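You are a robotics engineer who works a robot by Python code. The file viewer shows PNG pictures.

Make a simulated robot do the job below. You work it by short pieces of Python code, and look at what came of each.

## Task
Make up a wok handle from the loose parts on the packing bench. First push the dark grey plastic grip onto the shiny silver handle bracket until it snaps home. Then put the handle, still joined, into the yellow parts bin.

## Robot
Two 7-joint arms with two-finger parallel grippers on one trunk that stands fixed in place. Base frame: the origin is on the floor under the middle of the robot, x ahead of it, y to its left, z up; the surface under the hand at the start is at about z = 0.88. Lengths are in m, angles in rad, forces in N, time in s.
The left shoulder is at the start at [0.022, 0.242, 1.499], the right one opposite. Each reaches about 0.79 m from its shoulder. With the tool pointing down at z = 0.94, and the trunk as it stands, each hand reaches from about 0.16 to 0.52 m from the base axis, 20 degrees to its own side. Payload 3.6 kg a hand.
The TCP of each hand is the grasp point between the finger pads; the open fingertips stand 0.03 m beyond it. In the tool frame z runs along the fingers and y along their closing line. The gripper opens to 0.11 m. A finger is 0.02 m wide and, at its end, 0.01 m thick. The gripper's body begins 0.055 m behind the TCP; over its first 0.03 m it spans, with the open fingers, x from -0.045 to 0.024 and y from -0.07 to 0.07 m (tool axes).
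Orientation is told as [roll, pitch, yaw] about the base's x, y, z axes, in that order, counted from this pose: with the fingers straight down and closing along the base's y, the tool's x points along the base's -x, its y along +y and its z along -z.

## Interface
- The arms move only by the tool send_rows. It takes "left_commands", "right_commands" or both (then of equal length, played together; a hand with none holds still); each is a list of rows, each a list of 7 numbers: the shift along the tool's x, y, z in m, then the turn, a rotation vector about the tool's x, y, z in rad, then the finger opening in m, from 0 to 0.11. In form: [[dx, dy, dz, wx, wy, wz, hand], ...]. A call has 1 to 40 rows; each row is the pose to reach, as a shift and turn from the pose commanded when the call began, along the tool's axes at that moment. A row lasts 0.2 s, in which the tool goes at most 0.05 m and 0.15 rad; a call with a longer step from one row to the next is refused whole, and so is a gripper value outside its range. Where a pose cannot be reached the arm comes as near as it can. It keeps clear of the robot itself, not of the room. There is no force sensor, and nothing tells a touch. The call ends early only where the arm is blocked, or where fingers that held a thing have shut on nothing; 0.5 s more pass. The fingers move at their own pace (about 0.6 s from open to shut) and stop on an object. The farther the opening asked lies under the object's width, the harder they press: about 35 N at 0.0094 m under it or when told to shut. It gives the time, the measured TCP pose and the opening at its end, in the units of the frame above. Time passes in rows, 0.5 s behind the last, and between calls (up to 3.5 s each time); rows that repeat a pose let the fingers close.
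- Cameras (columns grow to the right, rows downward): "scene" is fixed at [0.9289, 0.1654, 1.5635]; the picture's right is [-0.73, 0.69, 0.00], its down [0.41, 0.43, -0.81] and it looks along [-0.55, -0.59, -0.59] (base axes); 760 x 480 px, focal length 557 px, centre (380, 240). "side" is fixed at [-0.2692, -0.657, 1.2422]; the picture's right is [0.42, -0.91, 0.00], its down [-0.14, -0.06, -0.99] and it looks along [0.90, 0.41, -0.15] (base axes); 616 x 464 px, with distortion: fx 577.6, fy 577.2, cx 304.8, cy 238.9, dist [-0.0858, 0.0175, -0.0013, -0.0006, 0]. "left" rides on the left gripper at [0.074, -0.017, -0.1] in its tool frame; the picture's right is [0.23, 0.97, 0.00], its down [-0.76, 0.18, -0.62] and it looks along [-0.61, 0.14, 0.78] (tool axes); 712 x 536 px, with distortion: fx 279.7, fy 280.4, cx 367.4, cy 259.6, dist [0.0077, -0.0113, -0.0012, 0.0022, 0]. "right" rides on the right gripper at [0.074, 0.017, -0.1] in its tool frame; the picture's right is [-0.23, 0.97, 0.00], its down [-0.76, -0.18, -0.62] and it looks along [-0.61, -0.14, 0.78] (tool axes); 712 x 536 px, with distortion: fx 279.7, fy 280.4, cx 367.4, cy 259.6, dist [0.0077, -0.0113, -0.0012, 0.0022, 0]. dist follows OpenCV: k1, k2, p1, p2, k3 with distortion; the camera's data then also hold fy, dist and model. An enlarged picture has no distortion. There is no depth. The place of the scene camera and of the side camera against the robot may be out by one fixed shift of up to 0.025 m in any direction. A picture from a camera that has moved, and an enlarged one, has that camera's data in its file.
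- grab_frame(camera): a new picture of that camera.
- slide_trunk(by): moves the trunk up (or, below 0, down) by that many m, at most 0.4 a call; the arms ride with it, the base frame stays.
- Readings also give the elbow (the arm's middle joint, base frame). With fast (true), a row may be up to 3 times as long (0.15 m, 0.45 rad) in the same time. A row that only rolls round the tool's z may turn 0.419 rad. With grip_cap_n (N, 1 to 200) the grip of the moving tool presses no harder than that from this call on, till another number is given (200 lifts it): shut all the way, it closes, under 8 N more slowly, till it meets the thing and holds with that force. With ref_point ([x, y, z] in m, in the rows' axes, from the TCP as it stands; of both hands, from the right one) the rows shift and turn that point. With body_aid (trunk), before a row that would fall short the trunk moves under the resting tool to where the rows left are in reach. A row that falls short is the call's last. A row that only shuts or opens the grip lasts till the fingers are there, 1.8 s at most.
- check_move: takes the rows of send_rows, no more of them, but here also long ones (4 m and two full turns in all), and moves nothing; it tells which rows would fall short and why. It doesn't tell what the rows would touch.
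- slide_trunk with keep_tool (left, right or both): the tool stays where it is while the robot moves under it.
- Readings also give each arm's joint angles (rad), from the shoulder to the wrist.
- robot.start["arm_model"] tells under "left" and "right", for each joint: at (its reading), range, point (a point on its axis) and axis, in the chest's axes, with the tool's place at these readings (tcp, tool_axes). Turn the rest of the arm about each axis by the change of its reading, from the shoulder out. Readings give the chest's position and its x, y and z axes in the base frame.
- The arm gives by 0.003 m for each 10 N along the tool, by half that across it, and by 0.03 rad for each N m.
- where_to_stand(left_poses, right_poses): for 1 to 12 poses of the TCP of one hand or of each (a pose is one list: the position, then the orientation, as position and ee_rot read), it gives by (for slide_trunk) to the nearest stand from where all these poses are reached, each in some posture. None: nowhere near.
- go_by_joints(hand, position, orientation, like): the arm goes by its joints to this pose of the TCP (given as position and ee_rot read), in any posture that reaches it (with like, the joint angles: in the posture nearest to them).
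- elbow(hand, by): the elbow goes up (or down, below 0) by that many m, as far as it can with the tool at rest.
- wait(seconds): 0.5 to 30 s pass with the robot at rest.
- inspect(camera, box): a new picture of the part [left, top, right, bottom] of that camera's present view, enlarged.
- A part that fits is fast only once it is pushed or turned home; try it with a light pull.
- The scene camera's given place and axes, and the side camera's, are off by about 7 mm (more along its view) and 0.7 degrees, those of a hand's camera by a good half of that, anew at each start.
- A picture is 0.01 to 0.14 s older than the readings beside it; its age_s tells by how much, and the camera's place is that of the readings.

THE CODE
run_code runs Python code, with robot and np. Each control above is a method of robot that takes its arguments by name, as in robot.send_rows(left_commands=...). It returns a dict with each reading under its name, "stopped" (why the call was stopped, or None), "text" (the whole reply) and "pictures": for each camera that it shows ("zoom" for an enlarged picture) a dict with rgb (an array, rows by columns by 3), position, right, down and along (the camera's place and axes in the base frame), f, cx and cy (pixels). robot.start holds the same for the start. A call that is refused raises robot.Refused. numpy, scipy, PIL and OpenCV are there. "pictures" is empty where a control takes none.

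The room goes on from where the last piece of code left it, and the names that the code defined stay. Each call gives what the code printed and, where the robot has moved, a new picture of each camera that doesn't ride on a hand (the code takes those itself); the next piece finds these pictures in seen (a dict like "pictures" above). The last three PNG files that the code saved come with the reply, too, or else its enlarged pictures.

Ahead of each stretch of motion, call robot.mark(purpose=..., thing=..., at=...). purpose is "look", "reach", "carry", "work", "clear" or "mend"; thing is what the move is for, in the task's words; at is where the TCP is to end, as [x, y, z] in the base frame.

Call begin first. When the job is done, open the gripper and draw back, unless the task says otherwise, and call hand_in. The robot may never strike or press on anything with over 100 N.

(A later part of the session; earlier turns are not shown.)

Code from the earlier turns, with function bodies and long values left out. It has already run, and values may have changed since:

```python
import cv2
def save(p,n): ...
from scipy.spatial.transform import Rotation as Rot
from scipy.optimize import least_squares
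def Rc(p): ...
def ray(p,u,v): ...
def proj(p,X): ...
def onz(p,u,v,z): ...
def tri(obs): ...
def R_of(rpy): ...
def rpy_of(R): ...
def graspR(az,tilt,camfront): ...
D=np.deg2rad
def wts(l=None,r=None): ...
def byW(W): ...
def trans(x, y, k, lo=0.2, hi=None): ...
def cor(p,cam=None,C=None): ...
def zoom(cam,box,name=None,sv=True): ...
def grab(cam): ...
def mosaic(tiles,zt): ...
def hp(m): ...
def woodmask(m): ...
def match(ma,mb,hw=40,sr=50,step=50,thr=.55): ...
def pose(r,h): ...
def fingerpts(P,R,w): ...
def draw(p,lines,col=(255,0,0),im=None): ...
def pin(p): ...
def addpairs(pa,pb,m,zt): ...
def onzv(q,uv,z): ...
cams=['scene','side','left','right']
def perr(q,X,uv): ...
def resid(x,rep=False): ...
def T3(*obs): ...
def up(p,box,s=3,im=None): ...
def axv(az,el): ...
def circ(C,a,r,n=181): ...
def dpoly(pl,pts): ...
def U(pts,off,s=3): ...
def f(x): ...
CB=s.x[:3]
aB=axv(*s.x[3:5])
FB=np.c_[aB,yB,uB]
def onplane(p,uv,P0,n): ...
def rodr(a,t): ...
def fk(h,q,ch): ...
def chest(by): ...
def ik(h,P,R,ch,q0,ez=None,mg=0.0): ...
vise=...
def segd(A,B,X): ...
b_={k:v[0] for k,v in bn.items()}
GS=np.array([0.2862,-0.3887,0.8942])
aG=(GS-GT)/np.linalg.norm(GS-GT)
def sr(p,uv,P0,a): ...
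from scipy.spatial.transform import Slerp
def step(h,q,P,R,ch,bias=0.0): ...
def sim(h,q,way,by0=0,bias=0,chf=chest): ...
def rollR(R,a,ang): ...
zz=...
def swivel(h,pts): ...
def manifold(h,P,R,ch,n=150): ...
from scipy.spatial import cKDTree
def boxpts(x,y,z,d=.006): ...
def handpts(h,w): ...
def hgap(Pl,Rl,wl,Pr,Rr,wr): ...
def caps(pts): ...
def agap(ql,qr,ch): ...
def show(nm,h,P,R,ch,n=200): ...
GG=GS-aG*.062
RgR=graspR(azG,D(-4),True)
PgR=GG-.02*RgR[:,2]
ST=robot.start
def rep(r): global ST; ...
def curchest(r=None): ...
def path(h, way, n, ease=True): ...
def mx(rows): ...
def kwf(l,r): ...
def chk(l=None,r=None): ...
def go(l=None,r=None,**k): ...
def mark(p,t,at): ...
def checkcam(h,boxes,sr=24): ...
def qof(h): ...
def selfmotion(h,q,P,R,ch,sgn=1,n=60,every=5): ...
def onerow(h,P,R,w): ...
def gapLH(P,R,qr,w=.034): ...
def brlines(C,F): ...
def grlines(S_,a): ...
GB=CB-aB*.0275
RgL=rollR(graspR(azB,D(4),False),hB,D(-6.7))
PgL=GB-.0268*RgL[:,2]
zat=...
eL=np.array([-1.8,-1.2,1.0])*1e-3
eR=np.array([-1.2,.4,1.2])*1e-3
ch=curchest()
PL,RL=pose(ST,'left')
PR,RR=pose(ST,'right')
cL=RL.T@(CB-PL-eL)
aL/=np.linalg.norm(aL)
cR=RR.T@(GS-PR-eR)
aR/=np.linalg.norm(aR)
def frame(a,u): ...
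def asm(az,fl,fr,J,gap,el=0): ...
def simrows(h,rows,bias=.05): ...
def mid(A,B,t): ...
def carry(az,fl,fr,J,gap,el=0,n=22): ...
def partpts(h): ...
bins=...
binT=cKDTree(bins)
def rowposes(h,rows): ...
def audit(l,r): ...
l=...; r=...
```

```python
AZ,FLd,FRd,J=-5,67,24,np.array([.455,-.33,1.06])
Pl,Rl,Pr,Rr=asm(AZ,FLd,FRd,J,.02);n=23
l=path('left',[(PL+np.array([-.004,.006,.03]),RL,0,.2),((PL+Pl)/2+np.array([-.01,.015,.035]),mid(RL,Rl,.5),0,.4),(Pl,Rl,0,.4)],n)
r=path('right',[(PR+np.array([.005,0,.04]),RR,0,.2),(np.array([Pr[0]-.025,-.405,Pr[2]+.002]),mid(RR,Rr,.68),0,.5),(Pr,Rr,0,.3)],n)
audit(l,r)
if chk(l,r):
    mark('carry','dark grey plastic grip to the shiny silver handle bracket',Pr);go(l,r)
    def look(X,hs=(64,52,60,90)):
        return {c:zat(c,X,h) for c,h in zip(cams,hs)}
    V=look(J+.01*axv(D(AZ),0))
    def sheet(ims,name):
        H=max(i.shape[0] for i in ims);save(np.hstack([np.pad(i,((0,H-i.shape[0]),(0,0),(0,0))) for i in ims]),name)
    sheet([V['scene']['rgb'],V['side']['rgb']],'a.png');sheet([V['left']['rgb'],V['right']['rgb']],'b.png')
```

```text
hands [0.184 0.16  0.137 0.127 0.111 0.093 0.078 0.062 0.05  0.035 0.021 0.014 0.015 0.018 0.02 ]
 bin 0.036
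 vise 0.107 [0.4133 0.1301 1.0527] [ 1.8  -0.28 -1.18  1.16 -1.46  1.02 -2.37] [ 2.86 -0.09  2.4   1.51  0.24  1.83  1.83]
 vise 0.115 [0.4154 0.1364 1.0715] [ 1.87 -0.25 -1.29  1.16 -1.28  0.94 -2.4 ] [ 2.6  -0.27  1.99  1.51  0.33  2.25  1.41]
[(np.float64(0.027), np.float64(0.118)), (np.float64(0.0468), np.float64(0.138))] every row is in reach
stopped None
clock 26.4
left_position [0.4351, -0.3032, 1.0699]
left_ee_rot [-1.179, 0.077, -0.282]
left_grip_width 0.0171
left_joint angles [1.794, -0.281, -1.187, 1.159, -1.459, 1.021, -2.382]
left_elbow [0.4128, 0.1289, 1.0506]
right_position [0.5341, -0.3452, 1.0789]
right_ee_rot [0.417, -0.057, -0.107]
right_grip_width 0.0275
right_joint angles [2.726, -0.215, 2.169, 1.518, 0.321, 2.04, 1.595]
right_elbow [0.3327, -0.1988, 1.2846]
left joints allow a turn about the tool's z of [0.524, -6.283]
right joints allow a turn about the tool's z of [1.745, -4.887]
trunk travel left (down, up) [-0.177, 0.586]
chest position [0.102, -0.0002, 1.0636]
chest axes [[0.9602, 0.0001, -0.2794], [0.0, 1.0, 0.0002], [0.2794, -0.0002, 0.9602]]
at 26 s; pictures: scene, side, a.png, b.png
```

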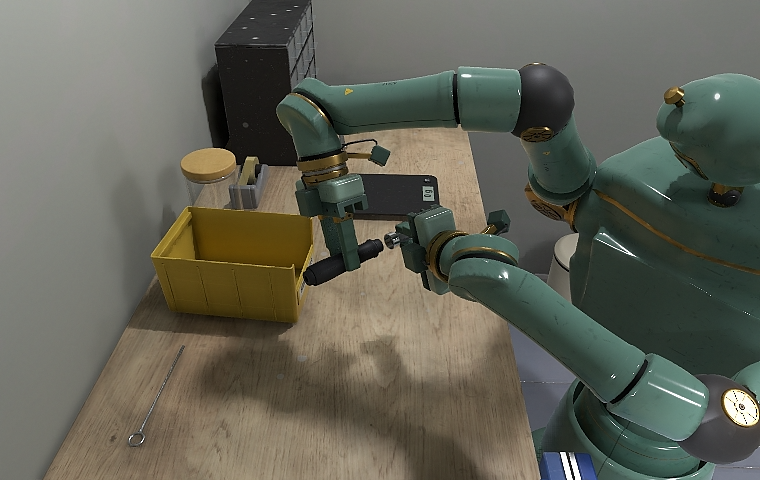

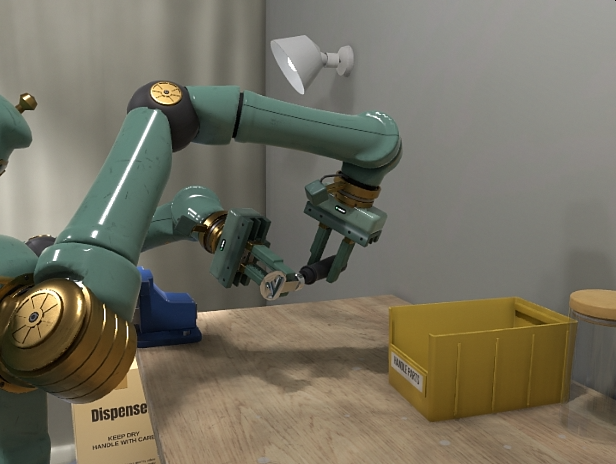

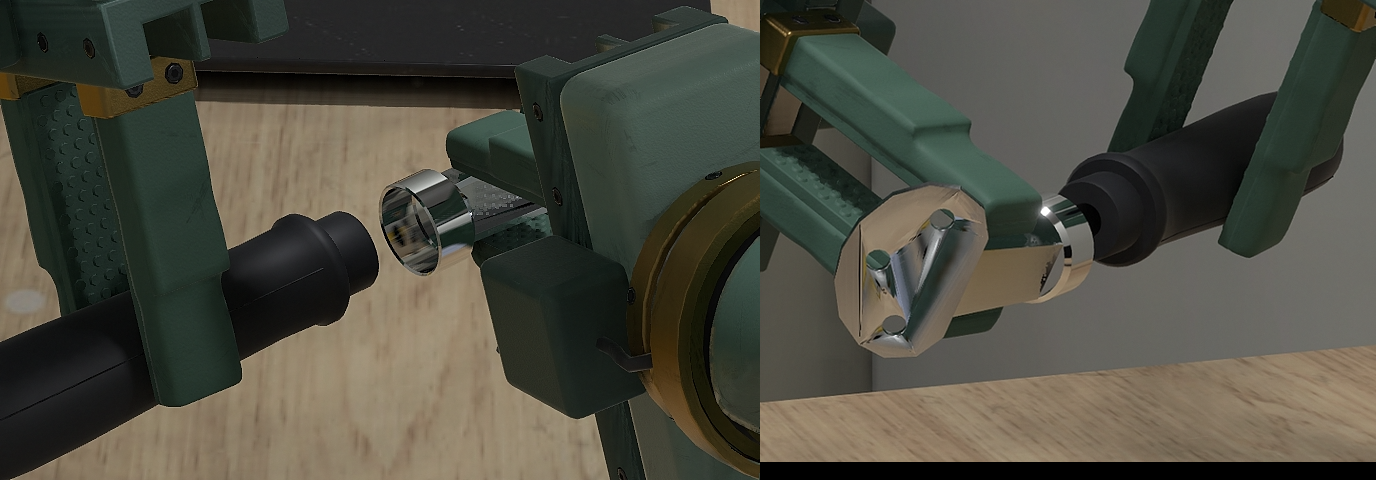

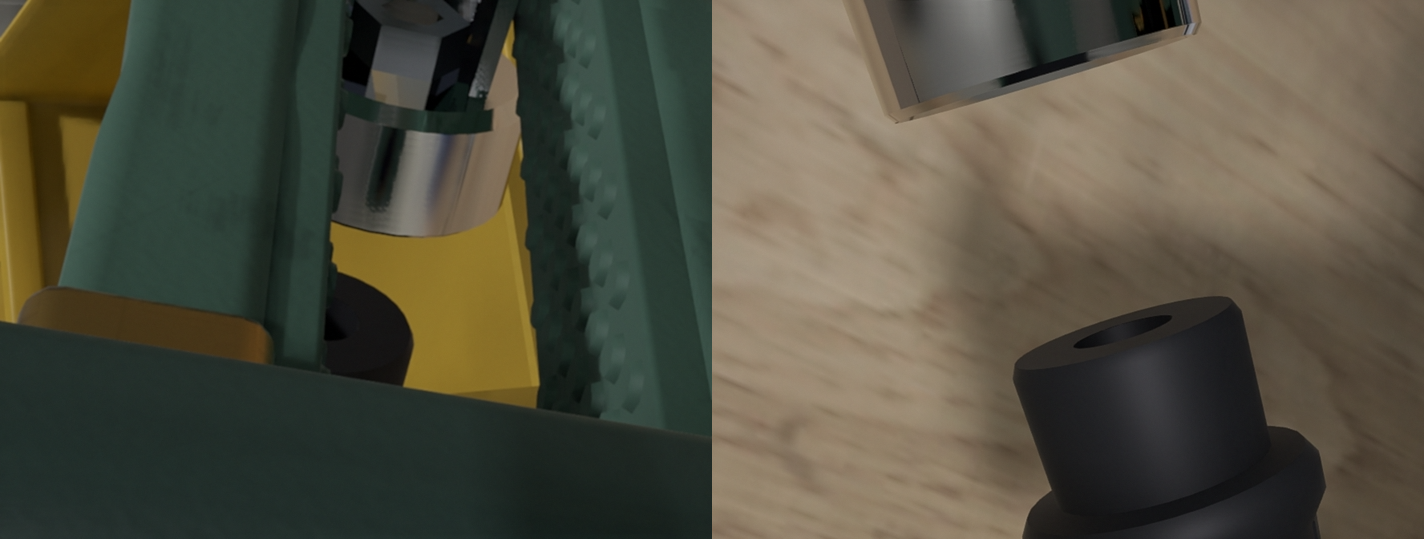

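```python
V['scene2']=zoom('scene',[295,215,422,295]);V['right2']=zoom('right',[190,0,600,308]);V['left2']=zoom('left',[240,90,480,270])
V0=dict(V);ST0=ST
save(up(V['scene'],[260,150,500,340],5),'a.png');save(up(V['side'],[230,130,440,320],5),'b.png');sheet([V['scene2']['rgb'],V['right2']['rgb']],'c.png')
```

```text
at 26 s; pictures: a.png, b.png, c.png
```

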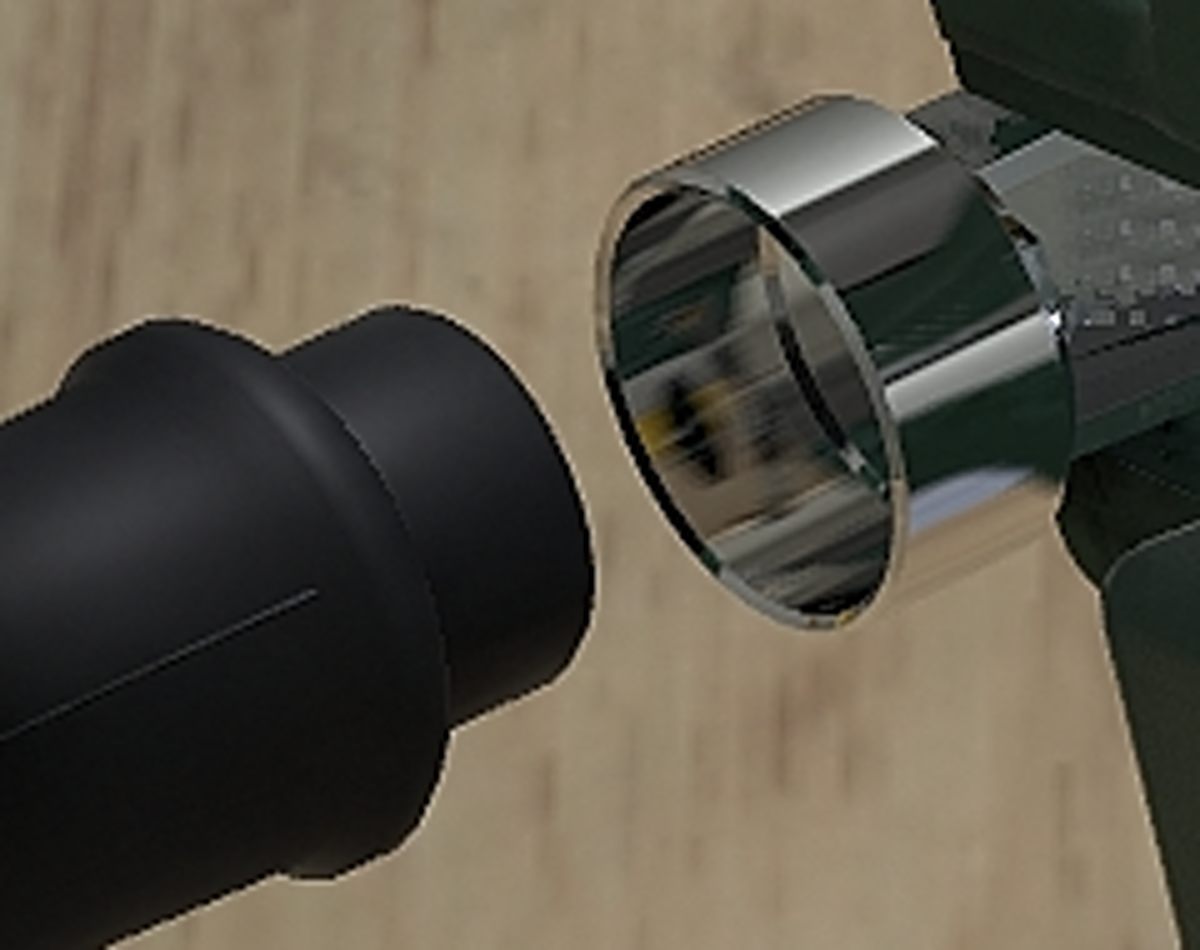

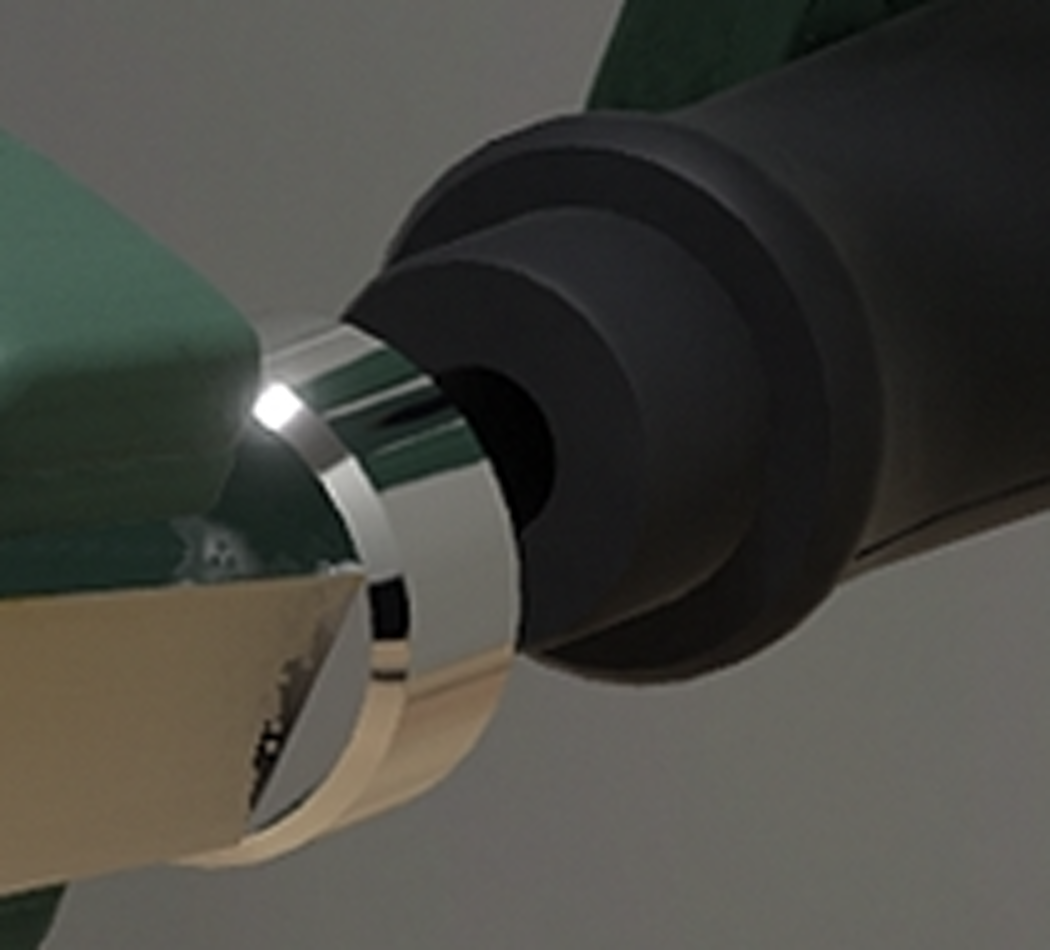

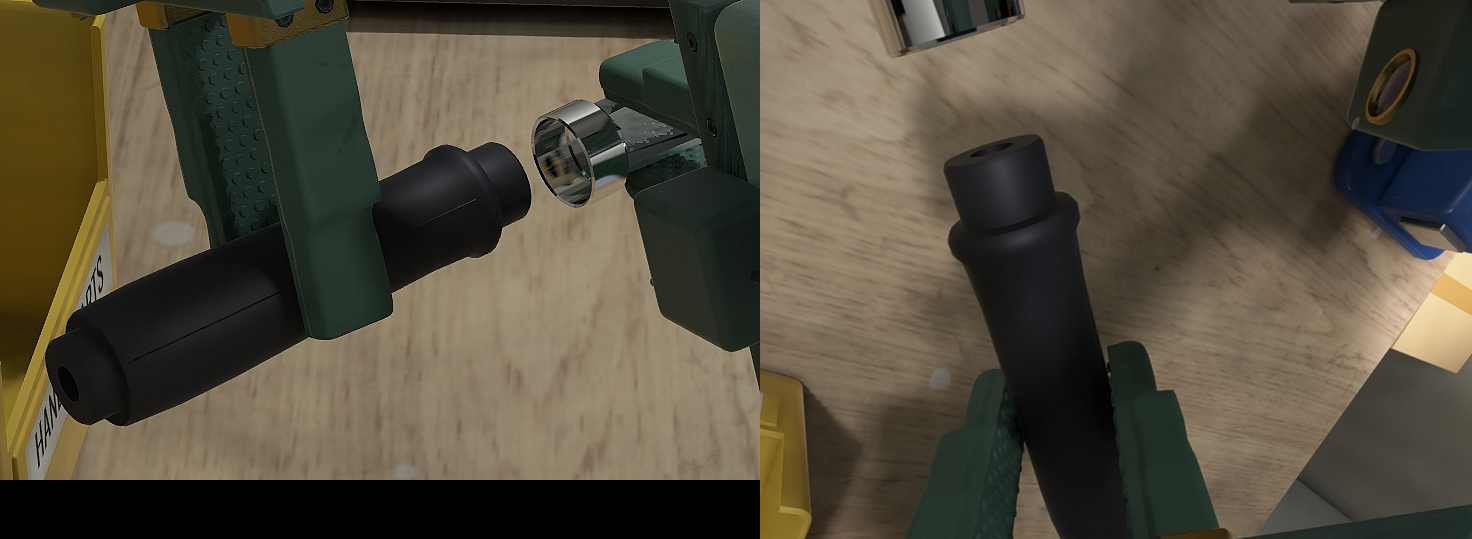

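```python
o1=(260,150);o2=(230,130)
OB=[('scene','cm',U([(632,182),(602,232),(594,290),(603,372),(635,462),(680,535),(722,582),(775,618),(820,630),(862,617),(897,570),(908,510),(870,355),(830,282),(778,218),(728,186),(680,171)],o1,5)),
('scene','cb',U([(840,96),(890,108),(935,143),(985,192),(1062,335),(1075,410),(1068,470)],o1,5)),
('scene','st',U([(400,305),(450,317),(500,358),(545,420),(578,490),(595,565),(588,630),(560,678)],o1,5)),
('side','cm',U([(345,322),(390,345),(440,385),(485,450),(512,520),(522,590),(513,660),(488,725),(450,772)],o2,5)),
('side','cb',U([(300,398),(352,452),(385,510),(405,580),(410,640),(400,710),(370,780),(325,828),(260,862)],o2,5)),
('side','st',U([(465,257),(530,273),(590,320),(630,385),(647,460),(638,540),(600,610)],o2,5)),
('side','sr',U([(570,207),(640,220),(700,265),(745,335)],o2,5)),
('side','sh',U([(470,367),(520,385),(550,430),(553,480),(528,522)],o2,5)),
('side','fl',U([(500,137),(600,110),(700,125),(840,255),(884,420),(830,595),(740,665),(640,686)],o2,5)),
('right','sh',[(362,346),(460,317),(408,323),(414,341)]),
('right','st',[(302,374),(526,305),(420,356)]),
('right','sr',[(345,505),(400,514),(480,496),(553,455)]),
('right','cm',[(183,120),(486,30),(330,73)]),
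('left','cm',[(335,222),(380,233),(430,236),(470,229),(498,212)]),
('left','cb',[(350,117),(400,129),(450,134),(490,131)]),
('left','st',[(345,273),(380,291),(405,317),(413,343)]),
('scene2','th',[(60,367),(76,400),(60,387),(76,379)]),
('scene2','tt',[(52,342),(46,365),(55,397),(72,418),(88,424)])]
SIL=[('right','c',[(133,0),(180,113),(488,3),(488,20)]),('right','s',[(304,388),(338,486),(530,315),(556,424)]),('scene','s',U([(290,350),(370,312),(460,725),(540,688)],o1,5)),('scene','c',U([(660,165),(800,102),(900,608),(1040,537)],o1,5))]
HOL=[('side',[-57.6,0,13.6],(117,260)),('side',[-51.2,-14.9,5.7],(183,219)),('side',[-51.2,14.9,5.7],(134,324))]
def camx(k,x):
    q=cor(V[k]);c=V[k]['cam']
    if c!='scene':
        d=x[16+6*['side','left','right'].index(c):][:6];q['position']=q['position']+d[:3];R2=Rot.from_rotvec(d[3:]).as_matrix()@Rc(q);q['right'],q['down'],q['along']=R2.T
    return q
def rings(x):
    C,a,S_,g=x[:3],axv(*x[3:5]),x[5:8],axv(*x[8:10]);rc,lc,rs,ls,rh,rf=x[10:16]
    return dict(cm=circ(C-a*.0003,a,rc),cb=circ(C-a*lc,a,rc),st=circ(S_+g*.0004,g,rs-.0001),sr=circ(S_+g*ls,g,rs),sh=circ(S_,g,rh),fl=circ(S_+g*(ls+.0025),g,rf),th=circ(S_+g*.1273,g,rh),tt=circ(S_+g*.127,g,.0105))
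PL,RL=pose(ST,'left');PR,RR=pose(ST,'right')
def f(x,rp=False):
    Rg=rings(x);Q={k:camx(k,x) for k in V};out=[]
    for k,n,p in OB:
        q=Q[k];e=dpoly(proj(q,Rg[n]),p)*((Rg[n].mean(0)-q['position'])@q['along'])/q['f'];out.append(e/.00012)
        if rp:print(k,n,(e*1e3).round(2))
    for k,n,p in SIL:
        P0,a,rad=(x[:3],axv(*x[3:5]),x[10]) if n=='c' else (x[5:8],axv(*x[8:10]),x[12]);e=[]
        for uv in p:
            o,d=ray(Q[k],*uv);nn=np.cross(a,d);e.append(abs((o-P0)@nn)/np.linalg.norm(nn)-rad)
        out.append(np.array(e)/.0001)
        if rp:print(k,n,'sil',(np.array(e)*1e3).round(2))
    F=frame(axv(*x[3:5]),-RL[:,2])
    for k,X,uv in HOL:
        e=perr(Q[k],x[:3]+F@np.array(X)*1e-3,uv);out.append(e/.001)
        if rp:print('hole',e*1e3)
    out.append(x[16:]/np.array([.0004]*3+[.0002]*3+([.0015]*3+[.002]*3)*2))
    return np.concatenate(out)
x0=np.r_[PL+RL@cL,D(AZ),0,PR+RR@cR,D(AZ),0,.0125,.011,.0103,.0115,.004,.0145,np.zeros(18)]
s=least_squares(f,x0,loss='soft_l1',x_scale=np.r_[[.001]*3,.02,.02,[.001]*3,.02,.02,[.001]*24]);X1=s.x;f(X1,True)
def relrep(x):
    C,a,S_,g=x[:3],axv(*x[3:5]),x[5:8],axv(*x[8:10]);F=frame(a,zz)
    print('cup',C,np.rad2deg(x[3:5]),'spigot',S_,np.rad2deg(x[8:10]),'rel mm',(S_-C)@F*1e3)
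relrep(X1);print(X1[10:16]*1e3,X1[16:].reshape(3,6)*1e3);print(np.sqrt(np.diag(np.linalg.inv(s.jac.T@s.jac)))[:10]*1e3)
def drawx(k,x):
    im=V[k]['rgb'].copy();q=camx(k,x)
    for l_ in rings(x).values(): cv2.polylines(im,[np.round((proj(q,l_)-.5)*16).astype(np.int32)],False,(255,0,0),1,cv2.LINE_AA,4)
    return im
sheet([drawx('scene',X1),drawx('side',X1)],'a.png');sheet([drawx('left',X1),drawx('right',X1)],'b.png')
print('in hand',RL.T@(X1[:3]-PL),RL.T@axv(*X1[3:5]),RR.T@(X1[5:8]-PR),-RR.T@axv(*X1[8:10]))
```

```text
scene cm [0.01 0.1  0.06 0.06 0.12 0.08 0.05 0.08 0.2  0.36 0.2  0.   0.01 0.05 0.14 0.07 0.09]
scene cb [0.14 0.02 0.15 0.08 0.35 0.27 0.01]
scene st [0.04 0.04 0.01 0.02 0.08 0.07 0.12 0.15]
side cm [0.01 0.   0.06 0.   0.   0.05 0.02 0.11 0.13]
side cb [0.06 0.05 0.01 0.09 0.1  0.09 0.02 0.06 0.19]
side st [0.36 0.36 0.41 0.43 0.44 0.34 0.07]
side sr [0.18 0.18 0.02 0.18]
side sh [0.14 0.04 0.11 0.1  0.04]
side fl [0.27 0.   0.47 0.56 0.39 0.03 0.39 0.44]
right sh [0.04 0.06 0.08 0.14]
right st [0.19 0.01 0.  ]
right sr [0.02 0.06 0.05 0.13]
right cm [0.06 0.01 0.08]
left cm [0.09 0.07 0.07 0.04 0.21]
left cb [0.12 0.02 0.01 0.07]
left st [0.11 0.02 0.18 0.02]
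scene2 th [0.18 0.08 0.11 0.85]
scene2 tt [0.13 0.25 0.33 0.08 0.11]
right c sil [-0.07 -0.44  0.17 -0.1 ]
right s sil [0.14 0.07 0.03 0.32]
scene s sil [0.01 0.07 0.04 0.08]
scene c sil [ 0.12  0.03  0.04 -0.1 ]
hole [0.1642 0.4453]
hole [-0.6325 -0.2544]
hole [1.0308 0.8261]
cup [ 0.4556 -0.3298  1.0589] [-5.0671 -0.0534] spigot [ 0.4725 -0.3316  1.0613] [-6.0131 -0.4856] rel mm [16.9741 -0.3147  2.3182]
[12.6781 10.9392 10.2445 11.6496  4.4554 14.9564] [[-0.0486  0.2121  0.0415  0.0141  0.0146  0.0419]
 [ 0.0268  3.0025  0.1298  0.1746  0.5052  0.6809]
 [-1.5342 -1.2377  0.5028 -0.3622 -0.2677  1.6893]]
[0.286  0.286  0.3003 3.6753 4.3546 0.2803 0.281  0.2943 2.5086 2.4549]
in hand [-0.0278  0.0006  0.0217] [-0.9785  0.0045 -0.2063] [0.0636 0.0007 0.0156] [ 0.9979  0.0246 -0.0607]
at 26 s; pictures: a.png, b.png
```

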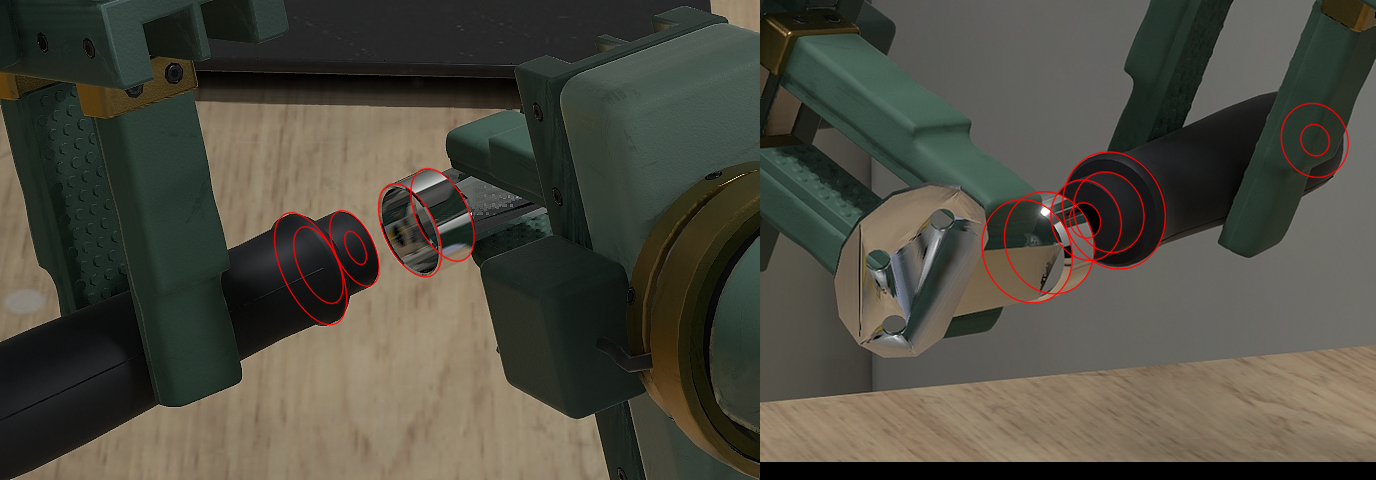

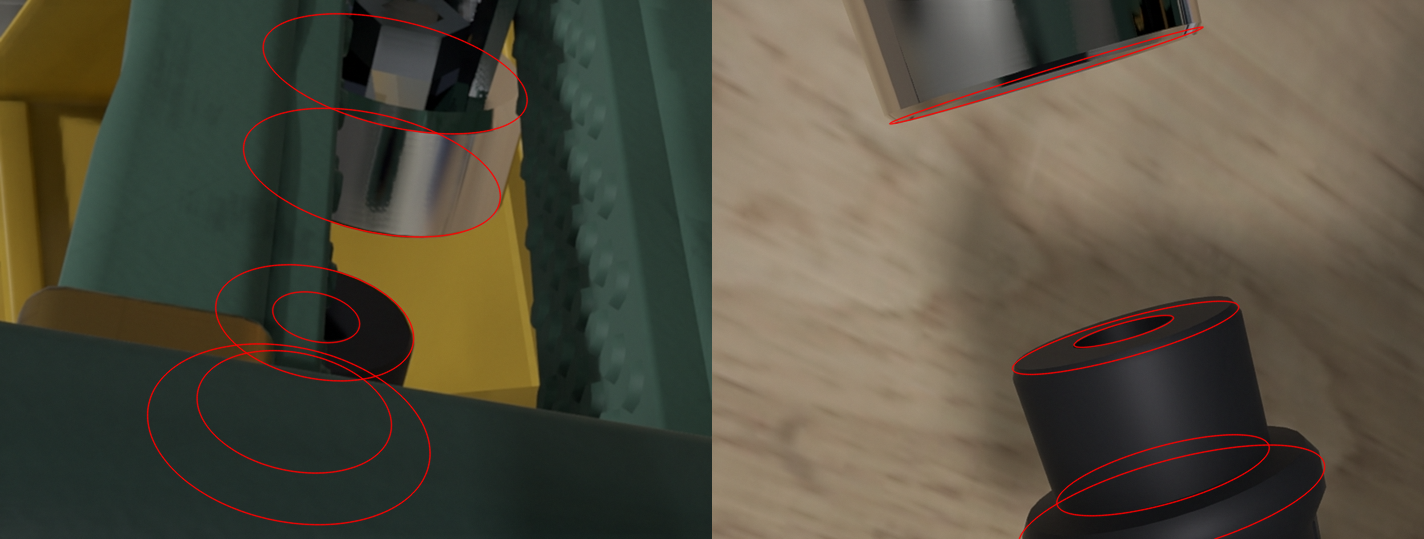

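```python
def aligned(x,gap):
    C,a,S_,g=x[:3],axv(*x[3:5]),x[5:8],axv(*x[8:10]);P,R=pose(ST,'right')
    dR=Rot.from_rotvec(np.cross(g,a)).as_matrix();return C+a*gap+dR@(P-S_),dR@R
Pt,Rt=aligned(X1,.0025)
r=path('right',[(Pt,Rt,0,1)],5)
if chk(None,r):
    mark('work','dark grey plastic grip onto the shiny silver handle bracket',aligned(X1,-.0115)[0]);go(None,r)
    V=look(X1[:3]+.003*axv(*X1[3:5]));X2=X1.copy();X2[5:8]=X1[:3]+.0025*axv(*X1[3:5]);X2[8:10]=X1[3:5]
    sheet([up(None,[280,160,480,320],4,drawx('scene',X2)),up(None,[220,150,420,310],4,drawx('side',X2))],'a.png');sheet([drawx('left',X2),drawx('right',X2)],'b.png')
    sheet([up(V['scene'],[280,160,480,320],4),up(V['side'],[220,150,420,310],4)],'c.png')
```

```text
[(np.float64(0.0046), np.float64(0.006))] every row is in reach
stopped None
clock 27.8
left_position [0.4351, -0.3031, 1.07]
left_ee_rot [-1.181, 0.075, -0.28]
left_grip_width 0.0171
left_joint angles [1.794, -0.281, -1.187, 1.161, -1.459, 1.021, -2.381]
left_elbow [0.4128, 0.1289, 1.0506]
right_position [0.5205, -0.3423, 1.0778]
right_ee_rot [0.415, -0.061, -0.094]
right_grip_width 0.0275
right_joint angles [2.752, -0.241, 2.168, 1.587, 0.319, 2.021, 1.559]
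right_elbow [0.3238, -0.1915, 1.2873]
right joints allow a turn about the tool's z of [1.92, -4.887]
trunk travel left (down, up) [-0.177, 0.586]
chest position [0.1018, -0.0002, 1.0636]
chest axes [[0.9602, 0.0001, -0.2792], [0.0, 1.0, 0.0002], [0.2792, -0.0002, 0.9602]]
at 28 s; pictures: scene, side, a.png, b.png, c.png
```

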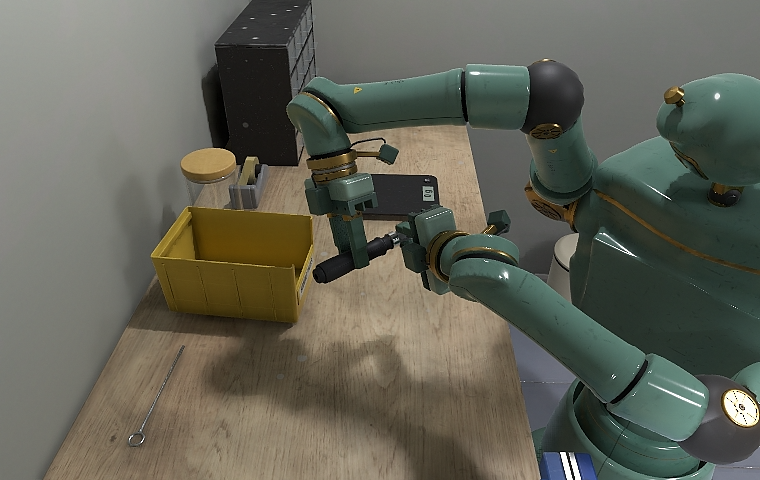

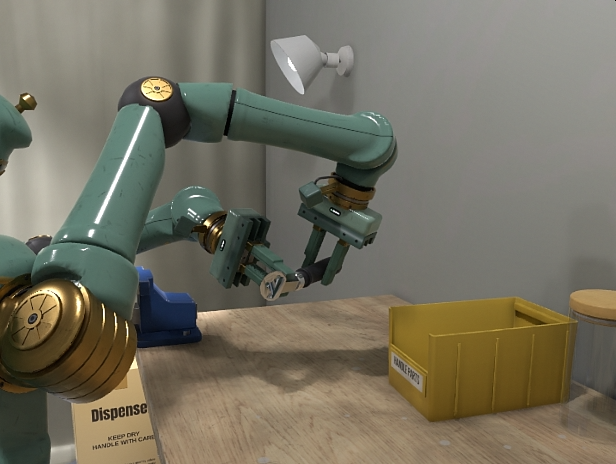

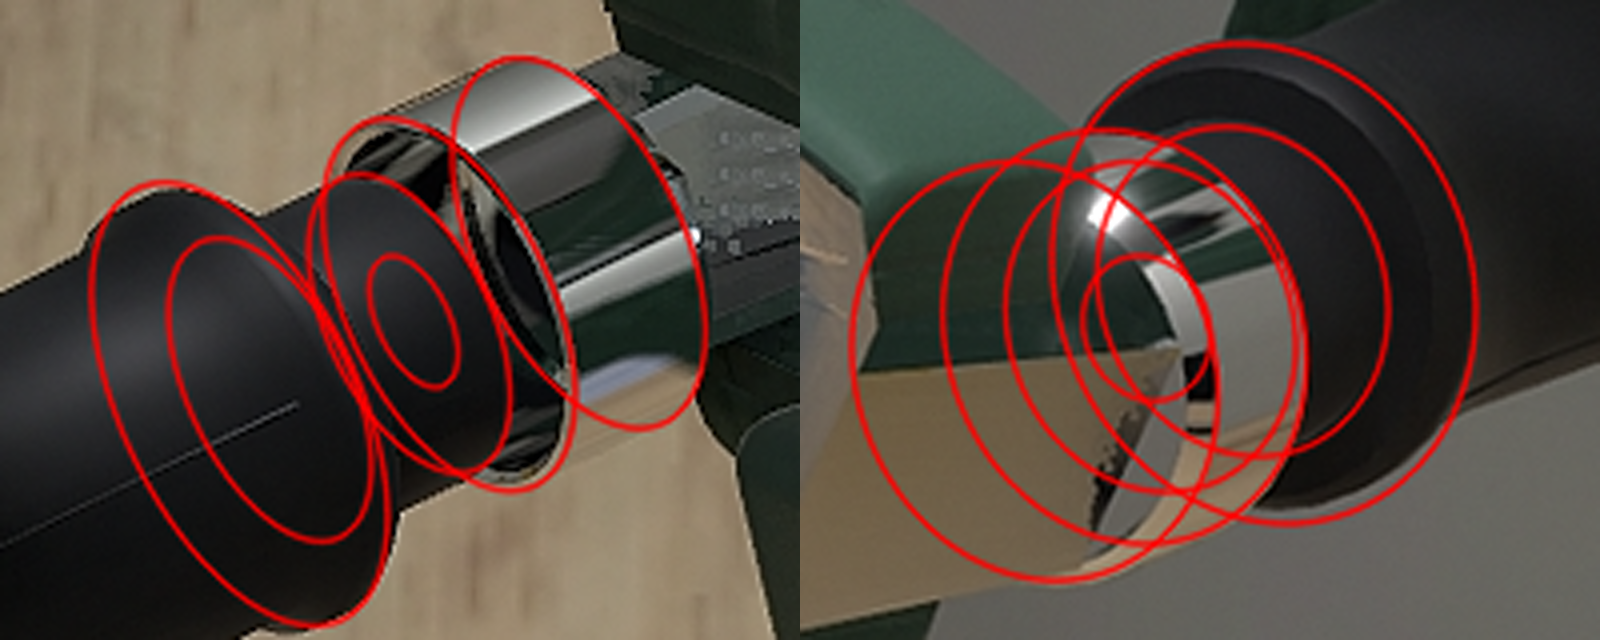

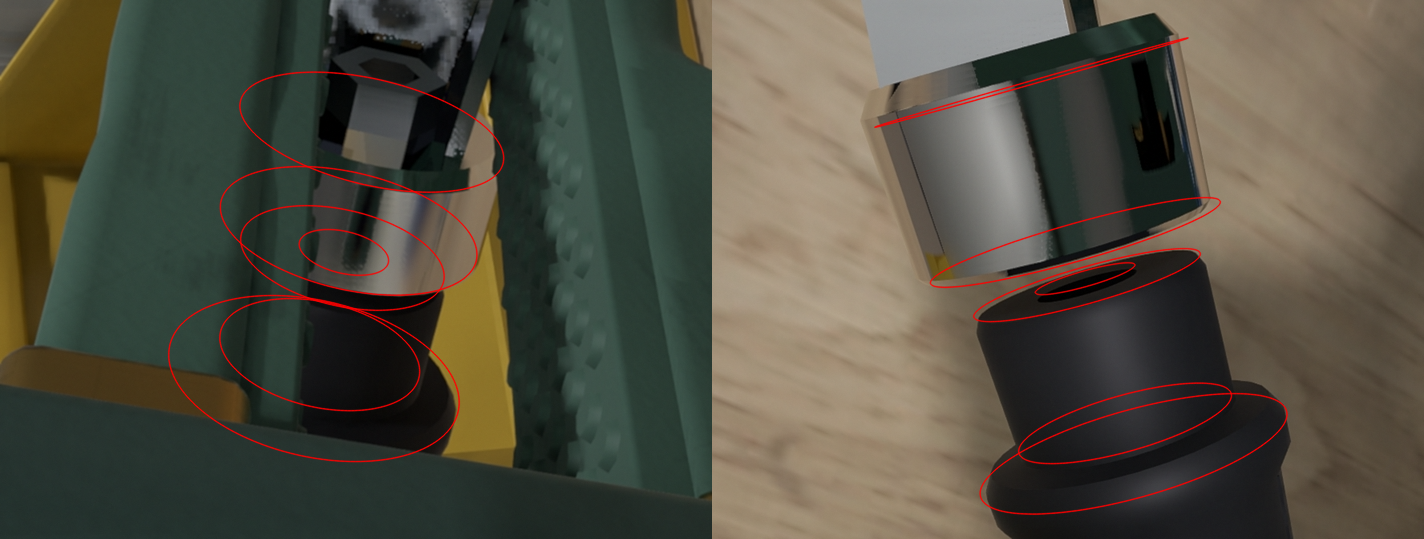

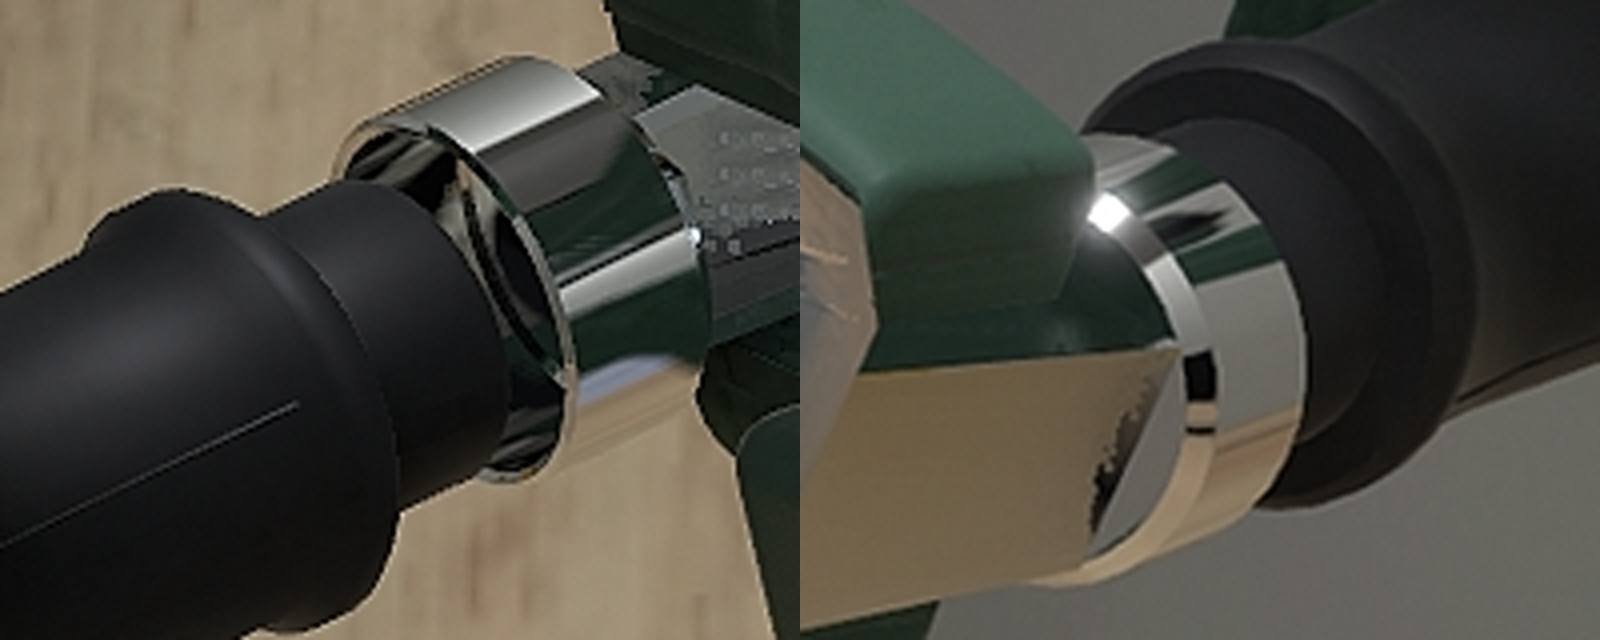

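```python
aJ=axv(*X1[3:5]);P,R=pose(ST,'right');lat=np.array([0,-.0008,-.00035])
Vpre=dict(V);Vpre['l2']=zoom('left',[240,90,480,270]);Vpre['r2']=zoom('right',[190,0,600,308]);STpre=ST
r=path('right',[(P+lat-aJ*.002,R,0,.25),(P+lat-aJ*.0185,R,0,.75)],9)
if chk(None,r):
    go(None,r)
    XJ=X1[:3]+.003*aJ
    def views():
        global V
        V=look(XJ);V['l2']=zoom('left',[240,90,480,270]);V['r2']=zoom('right',[190,0,600,308])
        sheet([up(V['scene'],[280,140,520,320],3),up(V['side'],[190,140,430,320],3)],'a.png');sheet([V['left']['rgb'],V['right']['rgb']],'b.png');sheet([V['l2']['rgb'],V['r2']['rgb']],'c.png')
        for h in('left','right'):print(h,(pose(ST,h)[0]-pose(STpre,h)[0])@frame(aJ,zz)*1e3)
    views()
```

```text
[(np.float64(0.0038), np.float64(0.0))] every row is in reach
stopped None
clock 29.8
left_position [0.4341, -0.3022, 1.0694]
left_ee_rot [-1.179, 0.077, -0.285]
left_grip_width 0.0171
left_joint angles [1.794, -0.283, -1.189, 1.162, -1.459, 1.023, -2.379]
left_elbow [0.4128, 0.1289, 1.0506]
right_position [0.5043, -0.3417, 1.0781]
right_ee_rot [0.418, -0.069, -0.096]
right_grip_width 0.0275
right_joint angles [2.784, -0.26, 2.157, 1.663, 0.318, 2.007, 1.522]
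right_elbow [0.3145, -0.1821, 1.2979]
right joints allow a turn about the tool's z of [2.094, -4.712]
trunk travel left (down, up) [-0.177, 0.586]
chest position [0.1018, -0.0002, 1.0636]
chest axes [[0.9602, 0.0001, -0.2792], [0.0, 1.0, 0.0002], [0.2792, -0.0002, 0.9602]]
left [-1.075   0.8082 -0.601 ]
right [-16.19    -0.8332   0.2849]
at 30 s; pictures: scene, side, a.png, b.png, c.png
```

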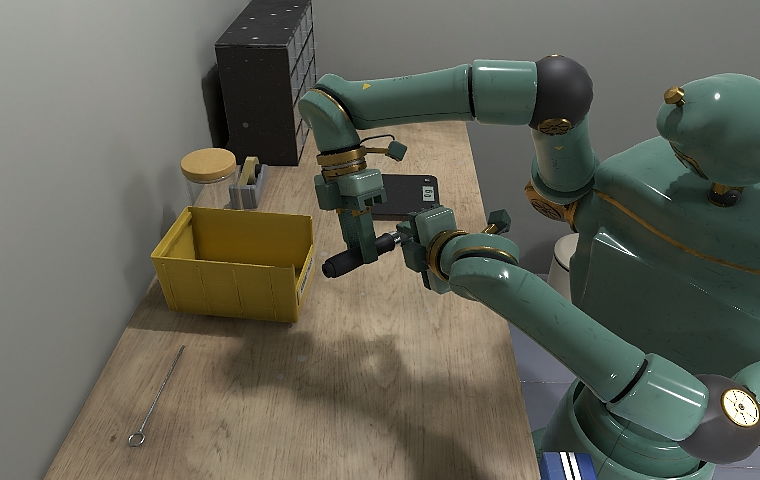

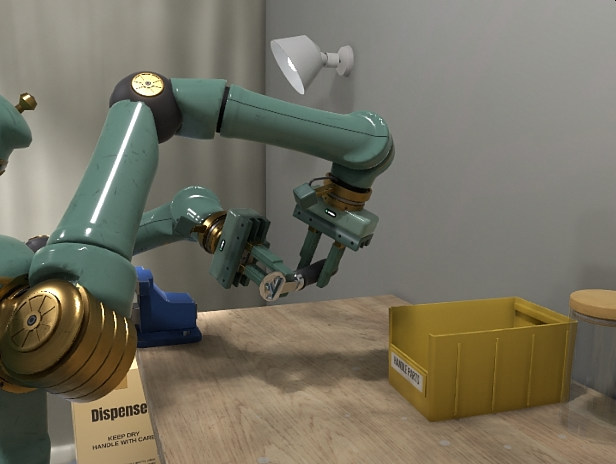

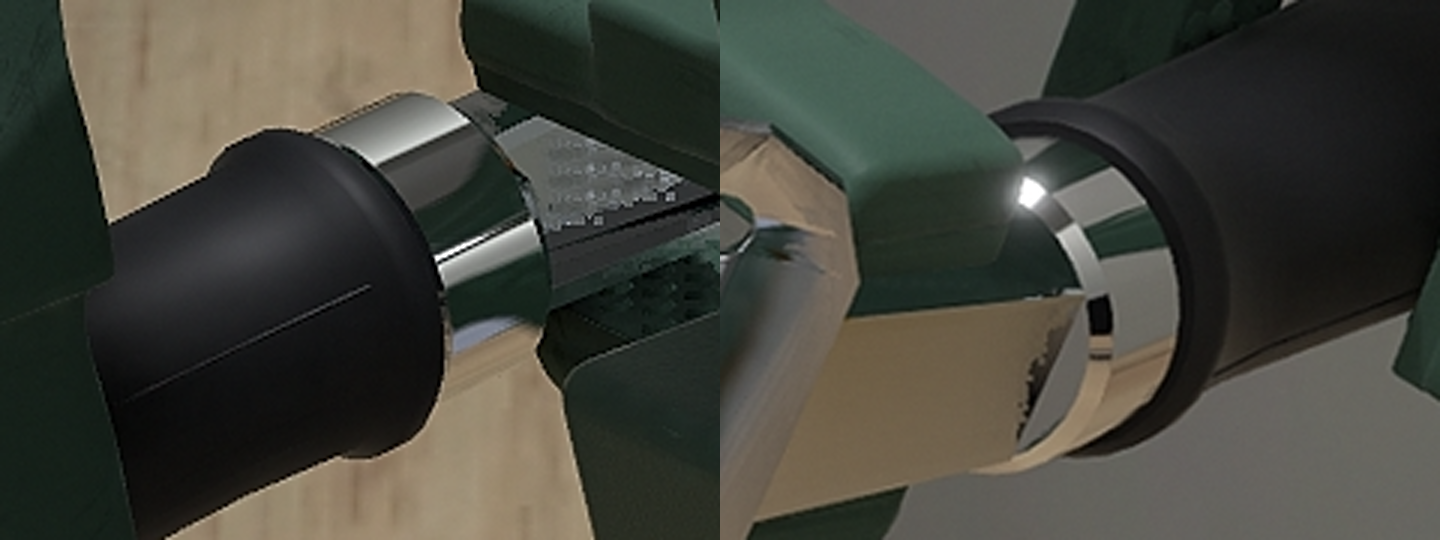

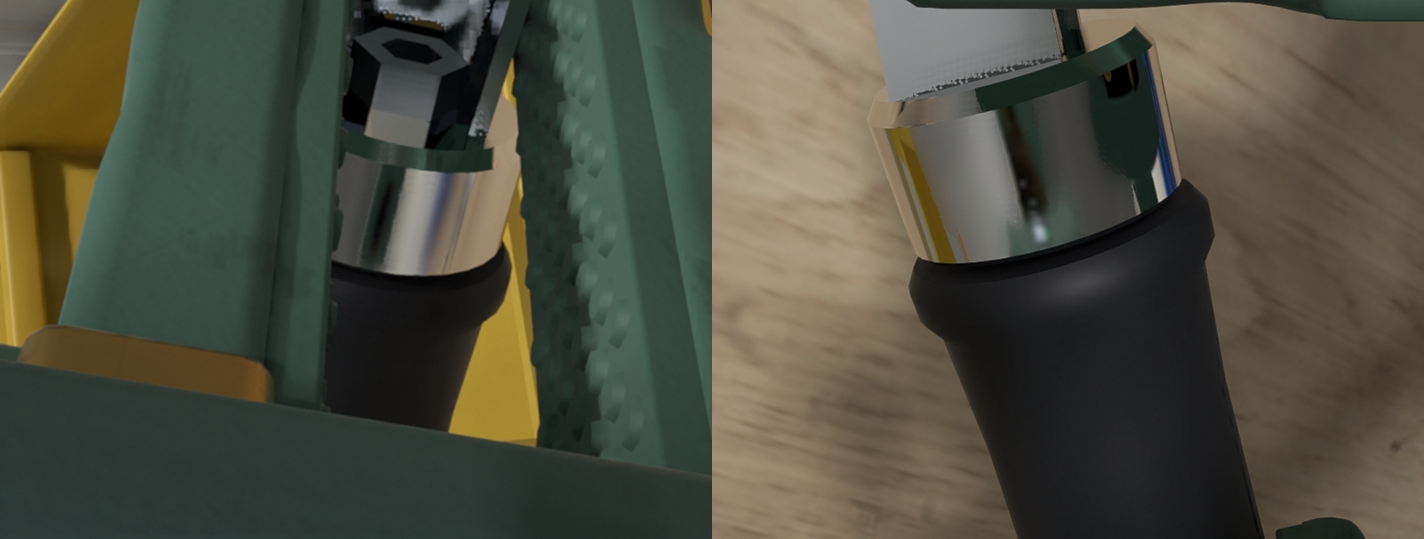

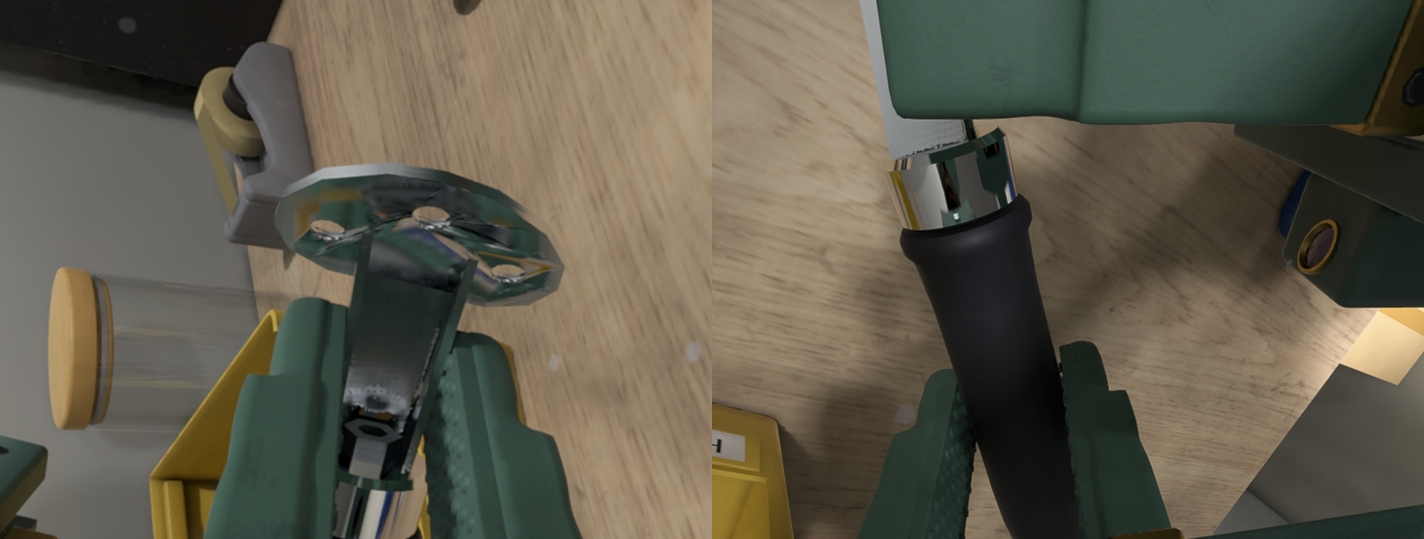

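```python
def track(pa,pb,box,sr=25):
    A=cv2.cvtColor(pa['rgb'],cv2.COLOR_RGB2GRAY).astype(np.float32);B=cv2.cvtColor(pb['rgb'],cv2.COLOR_RGB2GRAY).astype(np.float32)
    r=cv2.matchTemplate(B,A[box[1]:box[3],box[0]:box[2]],cv2.TM_CCOEFF_NORMED);_,m,_,(x,y)=cv2.minMaxLoc(r)
    sx=sy=0
    if 0<x<r.shape[1]-1 and 0<y<r.shape[0]-1:
        sx=.5*(r[y,x-1]-r[y,x+1])/(r[y,x-1]-2*r[y,x]+r[y,x+1]);sy=.5*(r[y-1,x]-r[y+1,x])/(r[y-1,x]-2*r[y,x]+r[y+1,x])
    return np.array([x+sx-box[0]-(pb['cx']-pa['cx']),y+sy-box[1]-(pb['cy']-pa['cy'])]),round(m,2)
dpx=(proj(cor(V['scene']),XJ+aJ*.001)-proj(cor(V['scene']),XJ))[0];print('px per mm',dpx)
def meas():
    for nm,bx in[('left hand',[515,60,600,215]),('right hand',[25,20,195,125])]:
        d,m=track(V0['scene'],V['scene'],bx);print(nm,d,m,'axial mm',round(d@dpx/(dpx@dpx),2))
    print('bracket in hand',track(Vpre['l2'],V['l2'],[340,410,420,495]),'grip in hand',track(Vpre['r2'],V['r2'],[180,240,330,290]))
meas();V1=dict(V)
P,R=pose(ST,'right');r=path('right',[(P-aJ*.007,R,0,1)],5)
if chk(None,r):
    go(None,r);views();meas()
```

```text
px per mm [-3.0804  1.4622]
left hand [ 5.5051 -3.6623] 0.91 axial mm -1.92
right hand [327.4122 198.0333] 0.46 axial mm -61.84
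bracket in hand (array([-0.2779,  0.1555], dtype=float32), 0.98) grip in hand (array([-0.0331,  0.1857], dtype=float32), 0.99)
[(np.float64(0.0022), np.float64(0.0))] every row is in reach
stopped None
clock 31.0
left_position [0.4282, -0.3034, 1.0697]
left_ee_rot [-1.176, 0.082, -0.3]
left_grip_width 0.0171
left_joint angles [1.794, -0.286, -1.189, 1.166, -1.454, 1.031, -2.388]
left_elbow [0.4098, 0.1269, 1.0539]
right_position [0.4975, -0.3415, 1.0783]
right_ee_rot [0.415, -0.076, -0.095]
right_grip_width 0.0275
right_joint angles [2.794, -0.271, 2.154, 1.688, 0.319, 2.0, 1.508]
right_elbow [0.3167, -0.1799, 1.2978]
right joints allow a turn about the tool's z of [2.094, -4.712]
trunk travel left (down, up) [-0.177, 0.586]
chest position [0.1017, -0.0001, 1.0636]
chest axes [[0.9603, 0.0, -0.2791], [0.0, 1.0, 0.0001], [0.2791, -0.0001, 0.9603]]
left [-6.8463 -0.9082 -0.3064]
right [-22.9812  -1.2345   0.4786]
left hand [ 15.1154 -13.0156] 0.79 axial mm -5.64
right hand [341.4621 188.9356] 0.43 axial mm -66.71
bracket in hand (array([-0.2847,  0.577 ], dtype=float32), 0.9) grip in hand (array([-0.0742,  0.1395], dtype=float32), 0.98)
at 31 s; pictures: scene, side, a.png, b.png, c.png
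```

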